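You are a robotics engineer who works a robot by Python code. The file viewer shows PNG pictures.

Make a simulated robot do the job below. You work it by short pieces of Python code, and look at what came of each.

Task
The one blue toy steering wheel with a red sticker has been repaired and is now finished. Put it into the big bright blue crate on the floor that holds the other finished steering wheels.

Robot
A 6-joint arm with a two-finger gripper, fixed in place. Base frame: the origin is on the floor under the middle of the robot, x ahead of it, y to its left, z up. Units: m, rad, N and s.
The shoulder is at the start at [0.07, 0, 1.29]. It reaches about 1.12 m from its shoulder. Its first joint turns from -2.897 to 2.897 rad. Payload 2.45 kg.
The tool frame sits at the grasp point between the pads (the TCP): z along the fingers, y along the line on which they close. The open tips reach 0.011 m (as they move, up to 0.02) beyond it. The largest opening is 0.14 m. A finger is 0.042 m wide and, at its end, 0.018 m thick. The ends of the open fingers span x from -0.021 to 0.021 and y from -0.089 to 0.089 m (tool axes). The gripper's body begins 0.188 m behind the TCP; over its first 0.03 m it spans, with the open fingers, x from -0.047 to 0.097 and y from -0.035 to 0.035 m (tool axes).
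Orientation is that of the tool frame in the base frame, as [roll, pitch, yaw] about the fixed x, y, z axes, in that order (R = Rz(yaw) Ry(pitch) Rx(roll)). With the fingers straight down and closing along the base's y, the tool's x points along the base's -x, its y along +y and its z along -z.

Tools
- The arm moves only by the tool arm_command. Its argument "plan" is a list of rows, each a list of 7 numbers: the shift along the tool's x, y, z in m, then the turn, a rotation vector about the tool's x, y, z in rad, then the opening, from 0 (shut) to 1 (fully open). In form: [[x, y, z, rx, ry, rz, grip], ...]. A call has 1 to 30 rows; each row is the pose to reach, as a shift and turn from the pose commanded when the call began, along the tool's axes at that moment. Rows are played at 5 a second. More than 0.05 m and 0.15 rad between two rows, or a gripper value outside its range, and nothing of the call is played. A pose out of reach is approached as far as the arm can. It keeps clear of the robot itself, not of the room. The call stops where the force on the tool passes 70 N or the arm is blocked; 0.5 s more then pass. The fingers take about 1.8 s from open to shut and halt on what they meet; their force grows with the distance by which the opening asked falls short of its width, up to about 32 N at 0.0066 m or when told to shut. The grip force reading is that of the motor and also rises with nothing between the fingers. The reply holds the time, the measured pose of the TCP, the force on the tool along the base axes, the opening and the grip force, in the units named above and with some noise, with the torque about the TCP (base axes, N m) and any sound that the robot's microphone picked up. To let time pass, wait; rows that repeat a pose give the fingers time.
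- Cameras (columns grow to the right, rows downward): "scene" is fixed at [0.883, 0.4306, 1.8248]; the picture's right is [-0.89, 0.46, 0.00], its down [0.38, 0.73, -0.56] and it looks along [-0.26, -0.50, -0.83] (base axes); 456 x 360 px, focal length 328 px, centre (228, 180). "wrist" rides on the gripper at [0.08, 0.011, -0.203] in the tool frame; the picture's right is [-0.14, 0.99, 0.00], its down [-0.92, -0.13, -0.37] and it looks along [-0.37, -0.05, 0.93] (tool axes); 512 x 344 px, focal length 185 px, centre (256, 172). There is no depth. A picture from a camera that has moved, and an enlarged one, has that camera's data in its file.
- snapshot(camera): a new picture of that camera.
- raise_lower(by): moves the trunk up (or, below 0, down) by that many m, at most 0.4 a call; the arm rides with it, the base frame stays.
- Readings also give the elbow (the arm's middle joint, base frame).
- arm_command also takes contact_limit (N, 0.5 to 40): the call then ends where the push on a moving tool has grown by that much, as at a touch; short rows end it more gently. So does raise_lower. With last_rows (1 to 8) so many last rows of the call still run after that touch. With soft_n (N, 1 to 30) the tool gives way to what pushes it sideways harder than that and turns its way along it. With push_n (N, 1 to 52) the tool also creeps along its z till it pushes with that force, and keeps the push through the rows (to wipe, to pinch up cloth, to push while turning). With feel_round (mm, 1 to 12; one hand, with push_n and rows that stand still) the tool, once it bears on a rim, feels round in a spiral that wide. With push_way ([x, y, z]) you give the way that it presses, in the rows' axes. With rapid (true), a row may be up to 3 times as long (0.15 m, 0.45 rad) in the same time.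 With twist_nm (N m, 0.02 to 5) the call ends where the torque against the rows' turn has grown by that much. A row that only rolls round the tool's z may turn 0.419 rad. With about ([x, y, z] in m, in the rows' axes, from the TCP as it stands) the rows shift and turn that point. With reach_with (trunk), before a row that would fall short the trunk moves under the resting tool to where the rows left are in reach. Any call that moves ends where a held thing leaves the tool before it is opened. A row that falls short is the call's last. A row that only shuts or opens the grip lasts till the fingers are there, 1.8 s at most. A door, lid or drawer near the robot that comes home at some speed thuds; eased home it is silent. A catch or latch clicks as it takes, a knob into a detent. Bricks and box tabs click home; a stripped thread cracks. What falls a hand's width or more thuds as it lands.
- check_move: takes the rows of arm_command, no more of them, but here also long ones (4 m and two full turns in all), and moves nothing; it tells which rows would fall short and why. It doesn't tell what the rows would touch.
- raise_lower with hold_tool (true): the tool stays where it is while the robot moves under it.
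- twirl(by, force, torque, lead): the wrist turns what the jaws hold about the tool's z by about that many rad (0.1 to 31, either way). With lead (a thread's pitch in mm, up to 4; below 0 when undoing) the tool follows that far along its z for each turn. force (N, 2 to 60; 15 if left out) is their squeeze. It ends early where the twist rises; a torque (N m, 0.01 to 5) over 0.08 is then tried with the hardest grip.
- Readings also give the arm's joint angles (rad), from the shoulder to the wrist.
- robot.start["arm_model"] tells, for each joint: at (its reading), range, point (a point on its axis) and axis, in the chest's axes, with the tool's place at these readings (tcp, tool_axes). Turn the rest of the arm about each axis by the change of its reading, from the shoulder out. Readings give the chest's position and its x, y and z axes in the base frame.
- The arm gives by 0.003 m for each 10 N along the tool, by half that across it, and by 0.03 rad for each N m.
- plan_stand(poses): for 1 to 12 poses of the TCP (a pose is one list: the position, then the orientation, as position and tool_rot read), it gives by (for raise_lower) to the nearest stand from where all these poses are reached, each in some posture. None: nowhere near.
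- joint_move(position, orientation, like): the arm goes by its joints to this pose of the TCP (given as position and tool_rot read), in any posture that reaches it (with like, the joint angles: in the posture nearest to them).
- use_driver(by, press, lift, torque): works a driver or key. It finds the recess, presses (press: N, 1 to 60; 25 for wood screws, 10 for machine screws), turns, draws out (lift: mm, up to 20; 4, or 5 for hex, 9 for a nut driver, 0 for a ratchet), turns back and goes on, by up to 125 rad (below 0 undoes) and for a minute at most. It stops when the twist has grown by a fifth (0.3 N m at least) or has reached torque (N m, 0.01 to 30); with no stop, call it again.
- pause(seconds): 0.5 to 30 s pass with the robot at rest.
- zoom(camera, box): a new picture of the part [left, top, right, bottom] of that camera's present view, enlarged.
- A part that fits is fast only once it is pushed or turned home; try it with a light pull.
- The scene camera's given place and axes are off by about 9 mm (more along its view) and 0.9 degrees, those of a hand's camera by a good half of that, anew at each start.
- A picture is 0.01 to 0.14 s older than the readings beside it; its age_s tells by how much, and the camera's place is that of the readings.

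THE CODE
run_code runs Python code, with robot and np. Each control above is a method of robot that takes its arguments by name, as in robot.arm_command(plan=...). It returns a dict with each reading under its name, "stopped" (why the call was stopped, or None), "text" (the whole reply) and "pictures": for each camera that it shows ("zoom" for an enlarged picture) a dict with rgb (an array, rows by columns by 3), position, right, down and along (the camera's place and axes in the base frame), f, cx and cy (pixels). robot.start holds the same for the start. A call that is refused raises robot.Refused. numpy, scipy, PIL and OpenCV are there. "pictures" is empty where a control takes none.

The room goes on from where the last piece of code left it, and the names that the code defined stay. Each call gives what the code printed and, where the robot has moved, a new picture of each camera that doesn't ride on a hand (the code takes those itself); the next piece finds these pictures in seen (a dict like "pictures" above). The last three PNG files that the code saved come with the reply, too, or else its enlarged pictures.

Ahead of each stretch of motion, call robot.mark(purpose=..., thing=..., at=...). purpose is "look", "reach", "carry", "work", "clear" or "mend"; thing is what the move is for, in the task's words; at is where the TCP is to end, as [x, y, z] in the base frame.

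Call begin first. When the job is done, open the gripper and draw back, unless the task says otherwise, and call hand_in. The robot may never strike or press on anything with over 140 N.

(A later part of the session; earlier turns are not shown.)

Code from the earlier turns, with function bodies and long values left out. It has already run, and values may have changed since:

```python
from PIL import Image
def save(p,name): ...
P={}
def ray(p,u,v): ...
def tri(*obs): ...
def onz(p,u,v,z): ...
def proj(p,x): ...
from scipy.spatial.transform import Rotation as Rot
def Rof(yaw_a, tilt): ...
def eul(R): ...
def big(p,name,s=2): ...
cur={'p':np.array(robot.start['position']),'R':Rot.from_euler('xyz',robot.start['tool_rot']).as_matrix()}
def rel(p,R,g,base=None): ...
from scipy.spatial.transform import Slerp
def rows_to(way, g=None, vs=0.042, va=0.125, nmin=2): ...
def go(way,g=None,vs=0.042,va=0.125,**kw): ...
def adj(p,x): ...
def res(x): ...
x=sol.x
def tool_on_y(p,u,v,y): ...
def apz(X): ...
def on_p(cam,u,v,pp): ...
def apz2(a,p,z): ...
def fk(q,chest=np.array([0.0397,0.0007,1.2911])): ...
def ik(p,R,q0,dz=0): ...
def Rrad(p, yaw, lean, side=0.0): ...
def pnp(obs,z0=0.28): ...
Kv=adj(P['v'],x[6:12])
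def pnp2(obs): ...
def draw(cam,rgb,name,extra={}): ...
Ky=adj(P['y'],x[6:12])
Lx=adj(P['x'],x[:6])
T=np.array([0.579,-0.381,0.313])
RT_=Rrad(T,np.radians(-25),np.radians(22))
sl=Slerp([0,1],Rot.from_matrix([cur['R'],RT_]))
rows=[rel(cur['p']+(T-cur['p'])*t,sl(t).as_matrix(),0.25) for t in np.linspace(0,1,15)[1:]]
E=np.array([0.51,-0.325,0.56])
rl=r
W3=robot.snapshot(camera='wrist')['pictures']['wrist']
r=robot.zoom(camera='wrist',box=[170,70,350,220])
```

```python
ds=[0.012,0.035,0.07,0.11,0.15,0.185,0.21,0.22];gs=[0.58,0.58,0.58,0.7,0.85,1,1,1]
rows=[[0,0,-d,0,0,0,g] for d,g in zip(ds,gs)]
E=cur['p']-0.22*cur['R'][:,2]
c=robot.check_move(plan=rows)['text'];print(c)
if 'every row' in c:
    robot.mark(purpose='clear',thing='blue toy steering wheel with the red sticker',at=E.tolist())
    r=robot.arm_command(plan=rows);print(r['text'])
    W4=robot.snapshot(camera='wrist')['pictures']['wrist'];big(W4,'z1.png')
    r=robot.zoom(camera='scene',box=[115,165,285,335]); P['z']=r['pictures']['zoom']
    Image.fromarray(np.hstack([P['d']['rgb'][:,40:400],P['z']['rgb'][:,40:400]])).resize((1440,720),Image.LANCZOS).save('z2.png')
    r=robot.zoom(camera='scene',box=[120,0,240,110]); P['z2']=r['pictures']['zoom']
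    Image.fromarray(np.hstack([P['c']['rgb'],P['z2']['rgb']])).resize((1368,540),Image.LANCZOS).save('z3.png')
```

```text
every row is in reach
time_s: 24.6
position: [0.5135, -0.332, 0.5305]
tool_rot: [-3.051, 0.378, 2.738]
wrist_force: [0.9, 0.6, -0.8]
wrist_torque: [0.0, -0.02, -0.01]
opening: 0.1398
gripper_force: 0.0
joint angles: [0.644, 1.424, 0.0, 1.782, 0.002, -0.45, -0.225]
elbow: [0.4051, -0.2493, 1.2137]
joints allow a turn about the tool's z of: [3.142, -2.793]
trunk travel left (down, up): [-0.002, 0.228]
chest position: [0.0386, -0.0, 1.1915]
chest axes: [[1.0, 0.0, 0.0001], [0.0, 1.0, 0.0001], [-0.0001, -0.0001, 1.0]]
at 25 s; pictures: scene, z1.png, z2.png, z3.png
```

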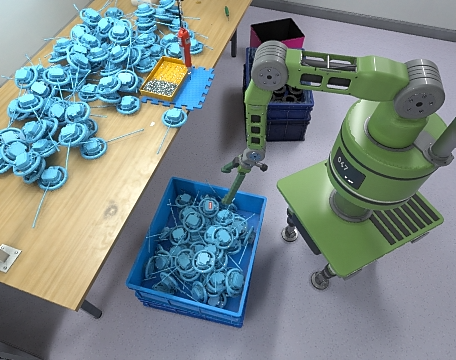

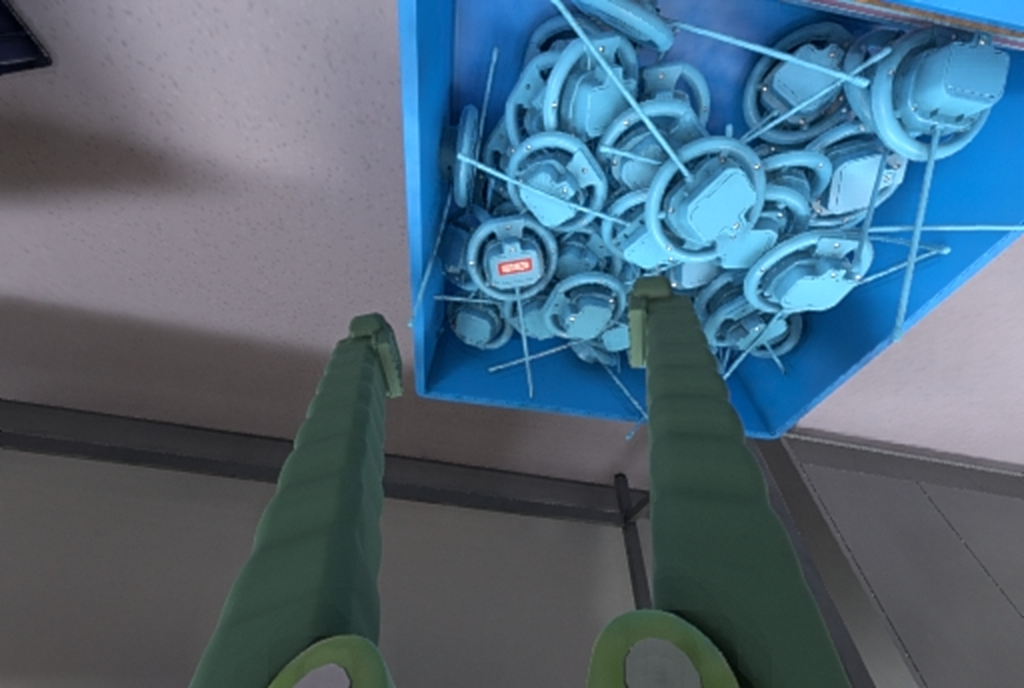

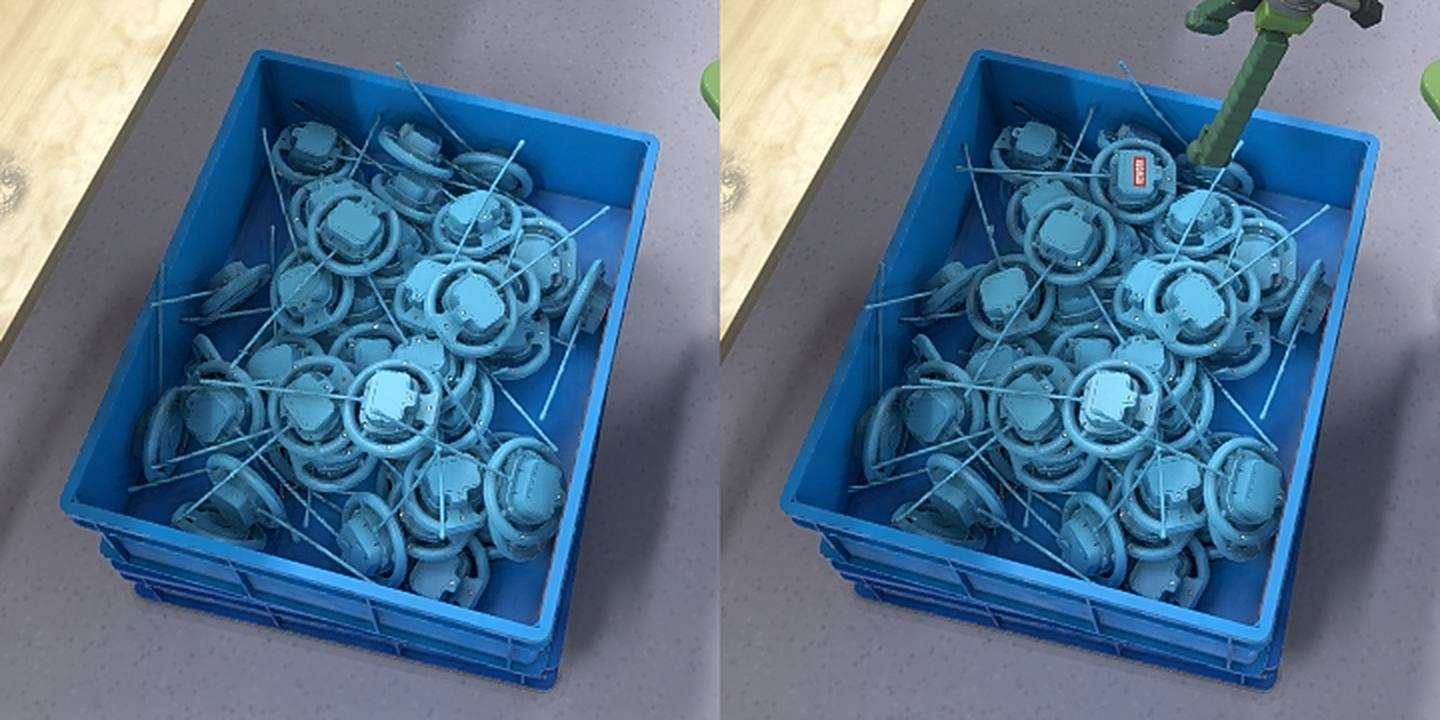

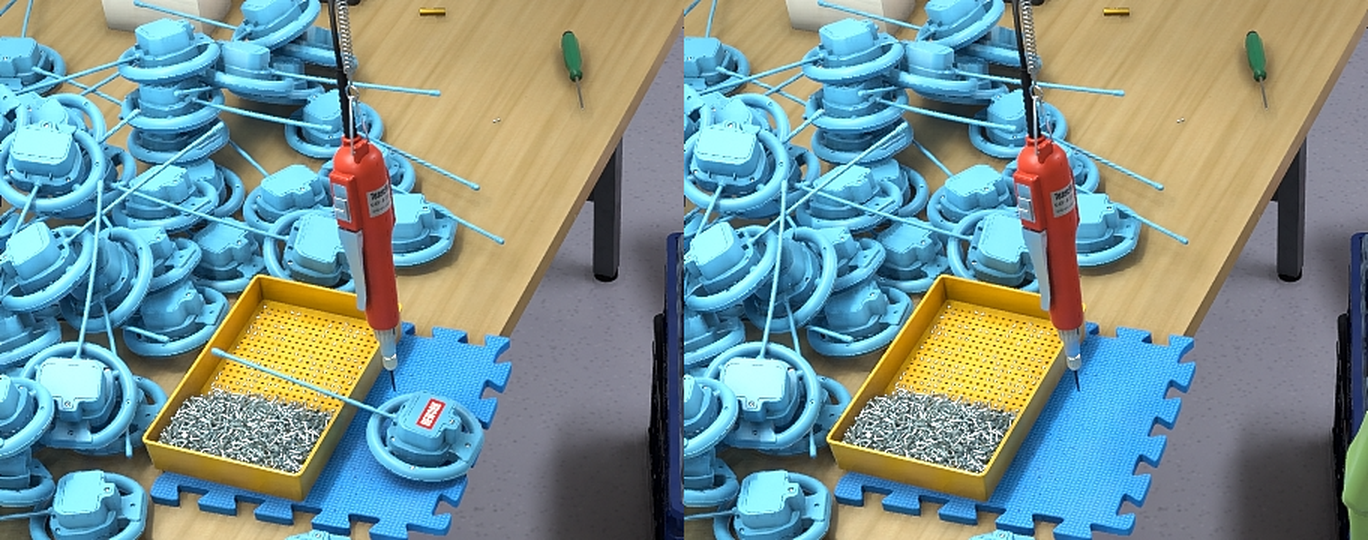

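Request:
hand_in()

```text
Handed in.
```

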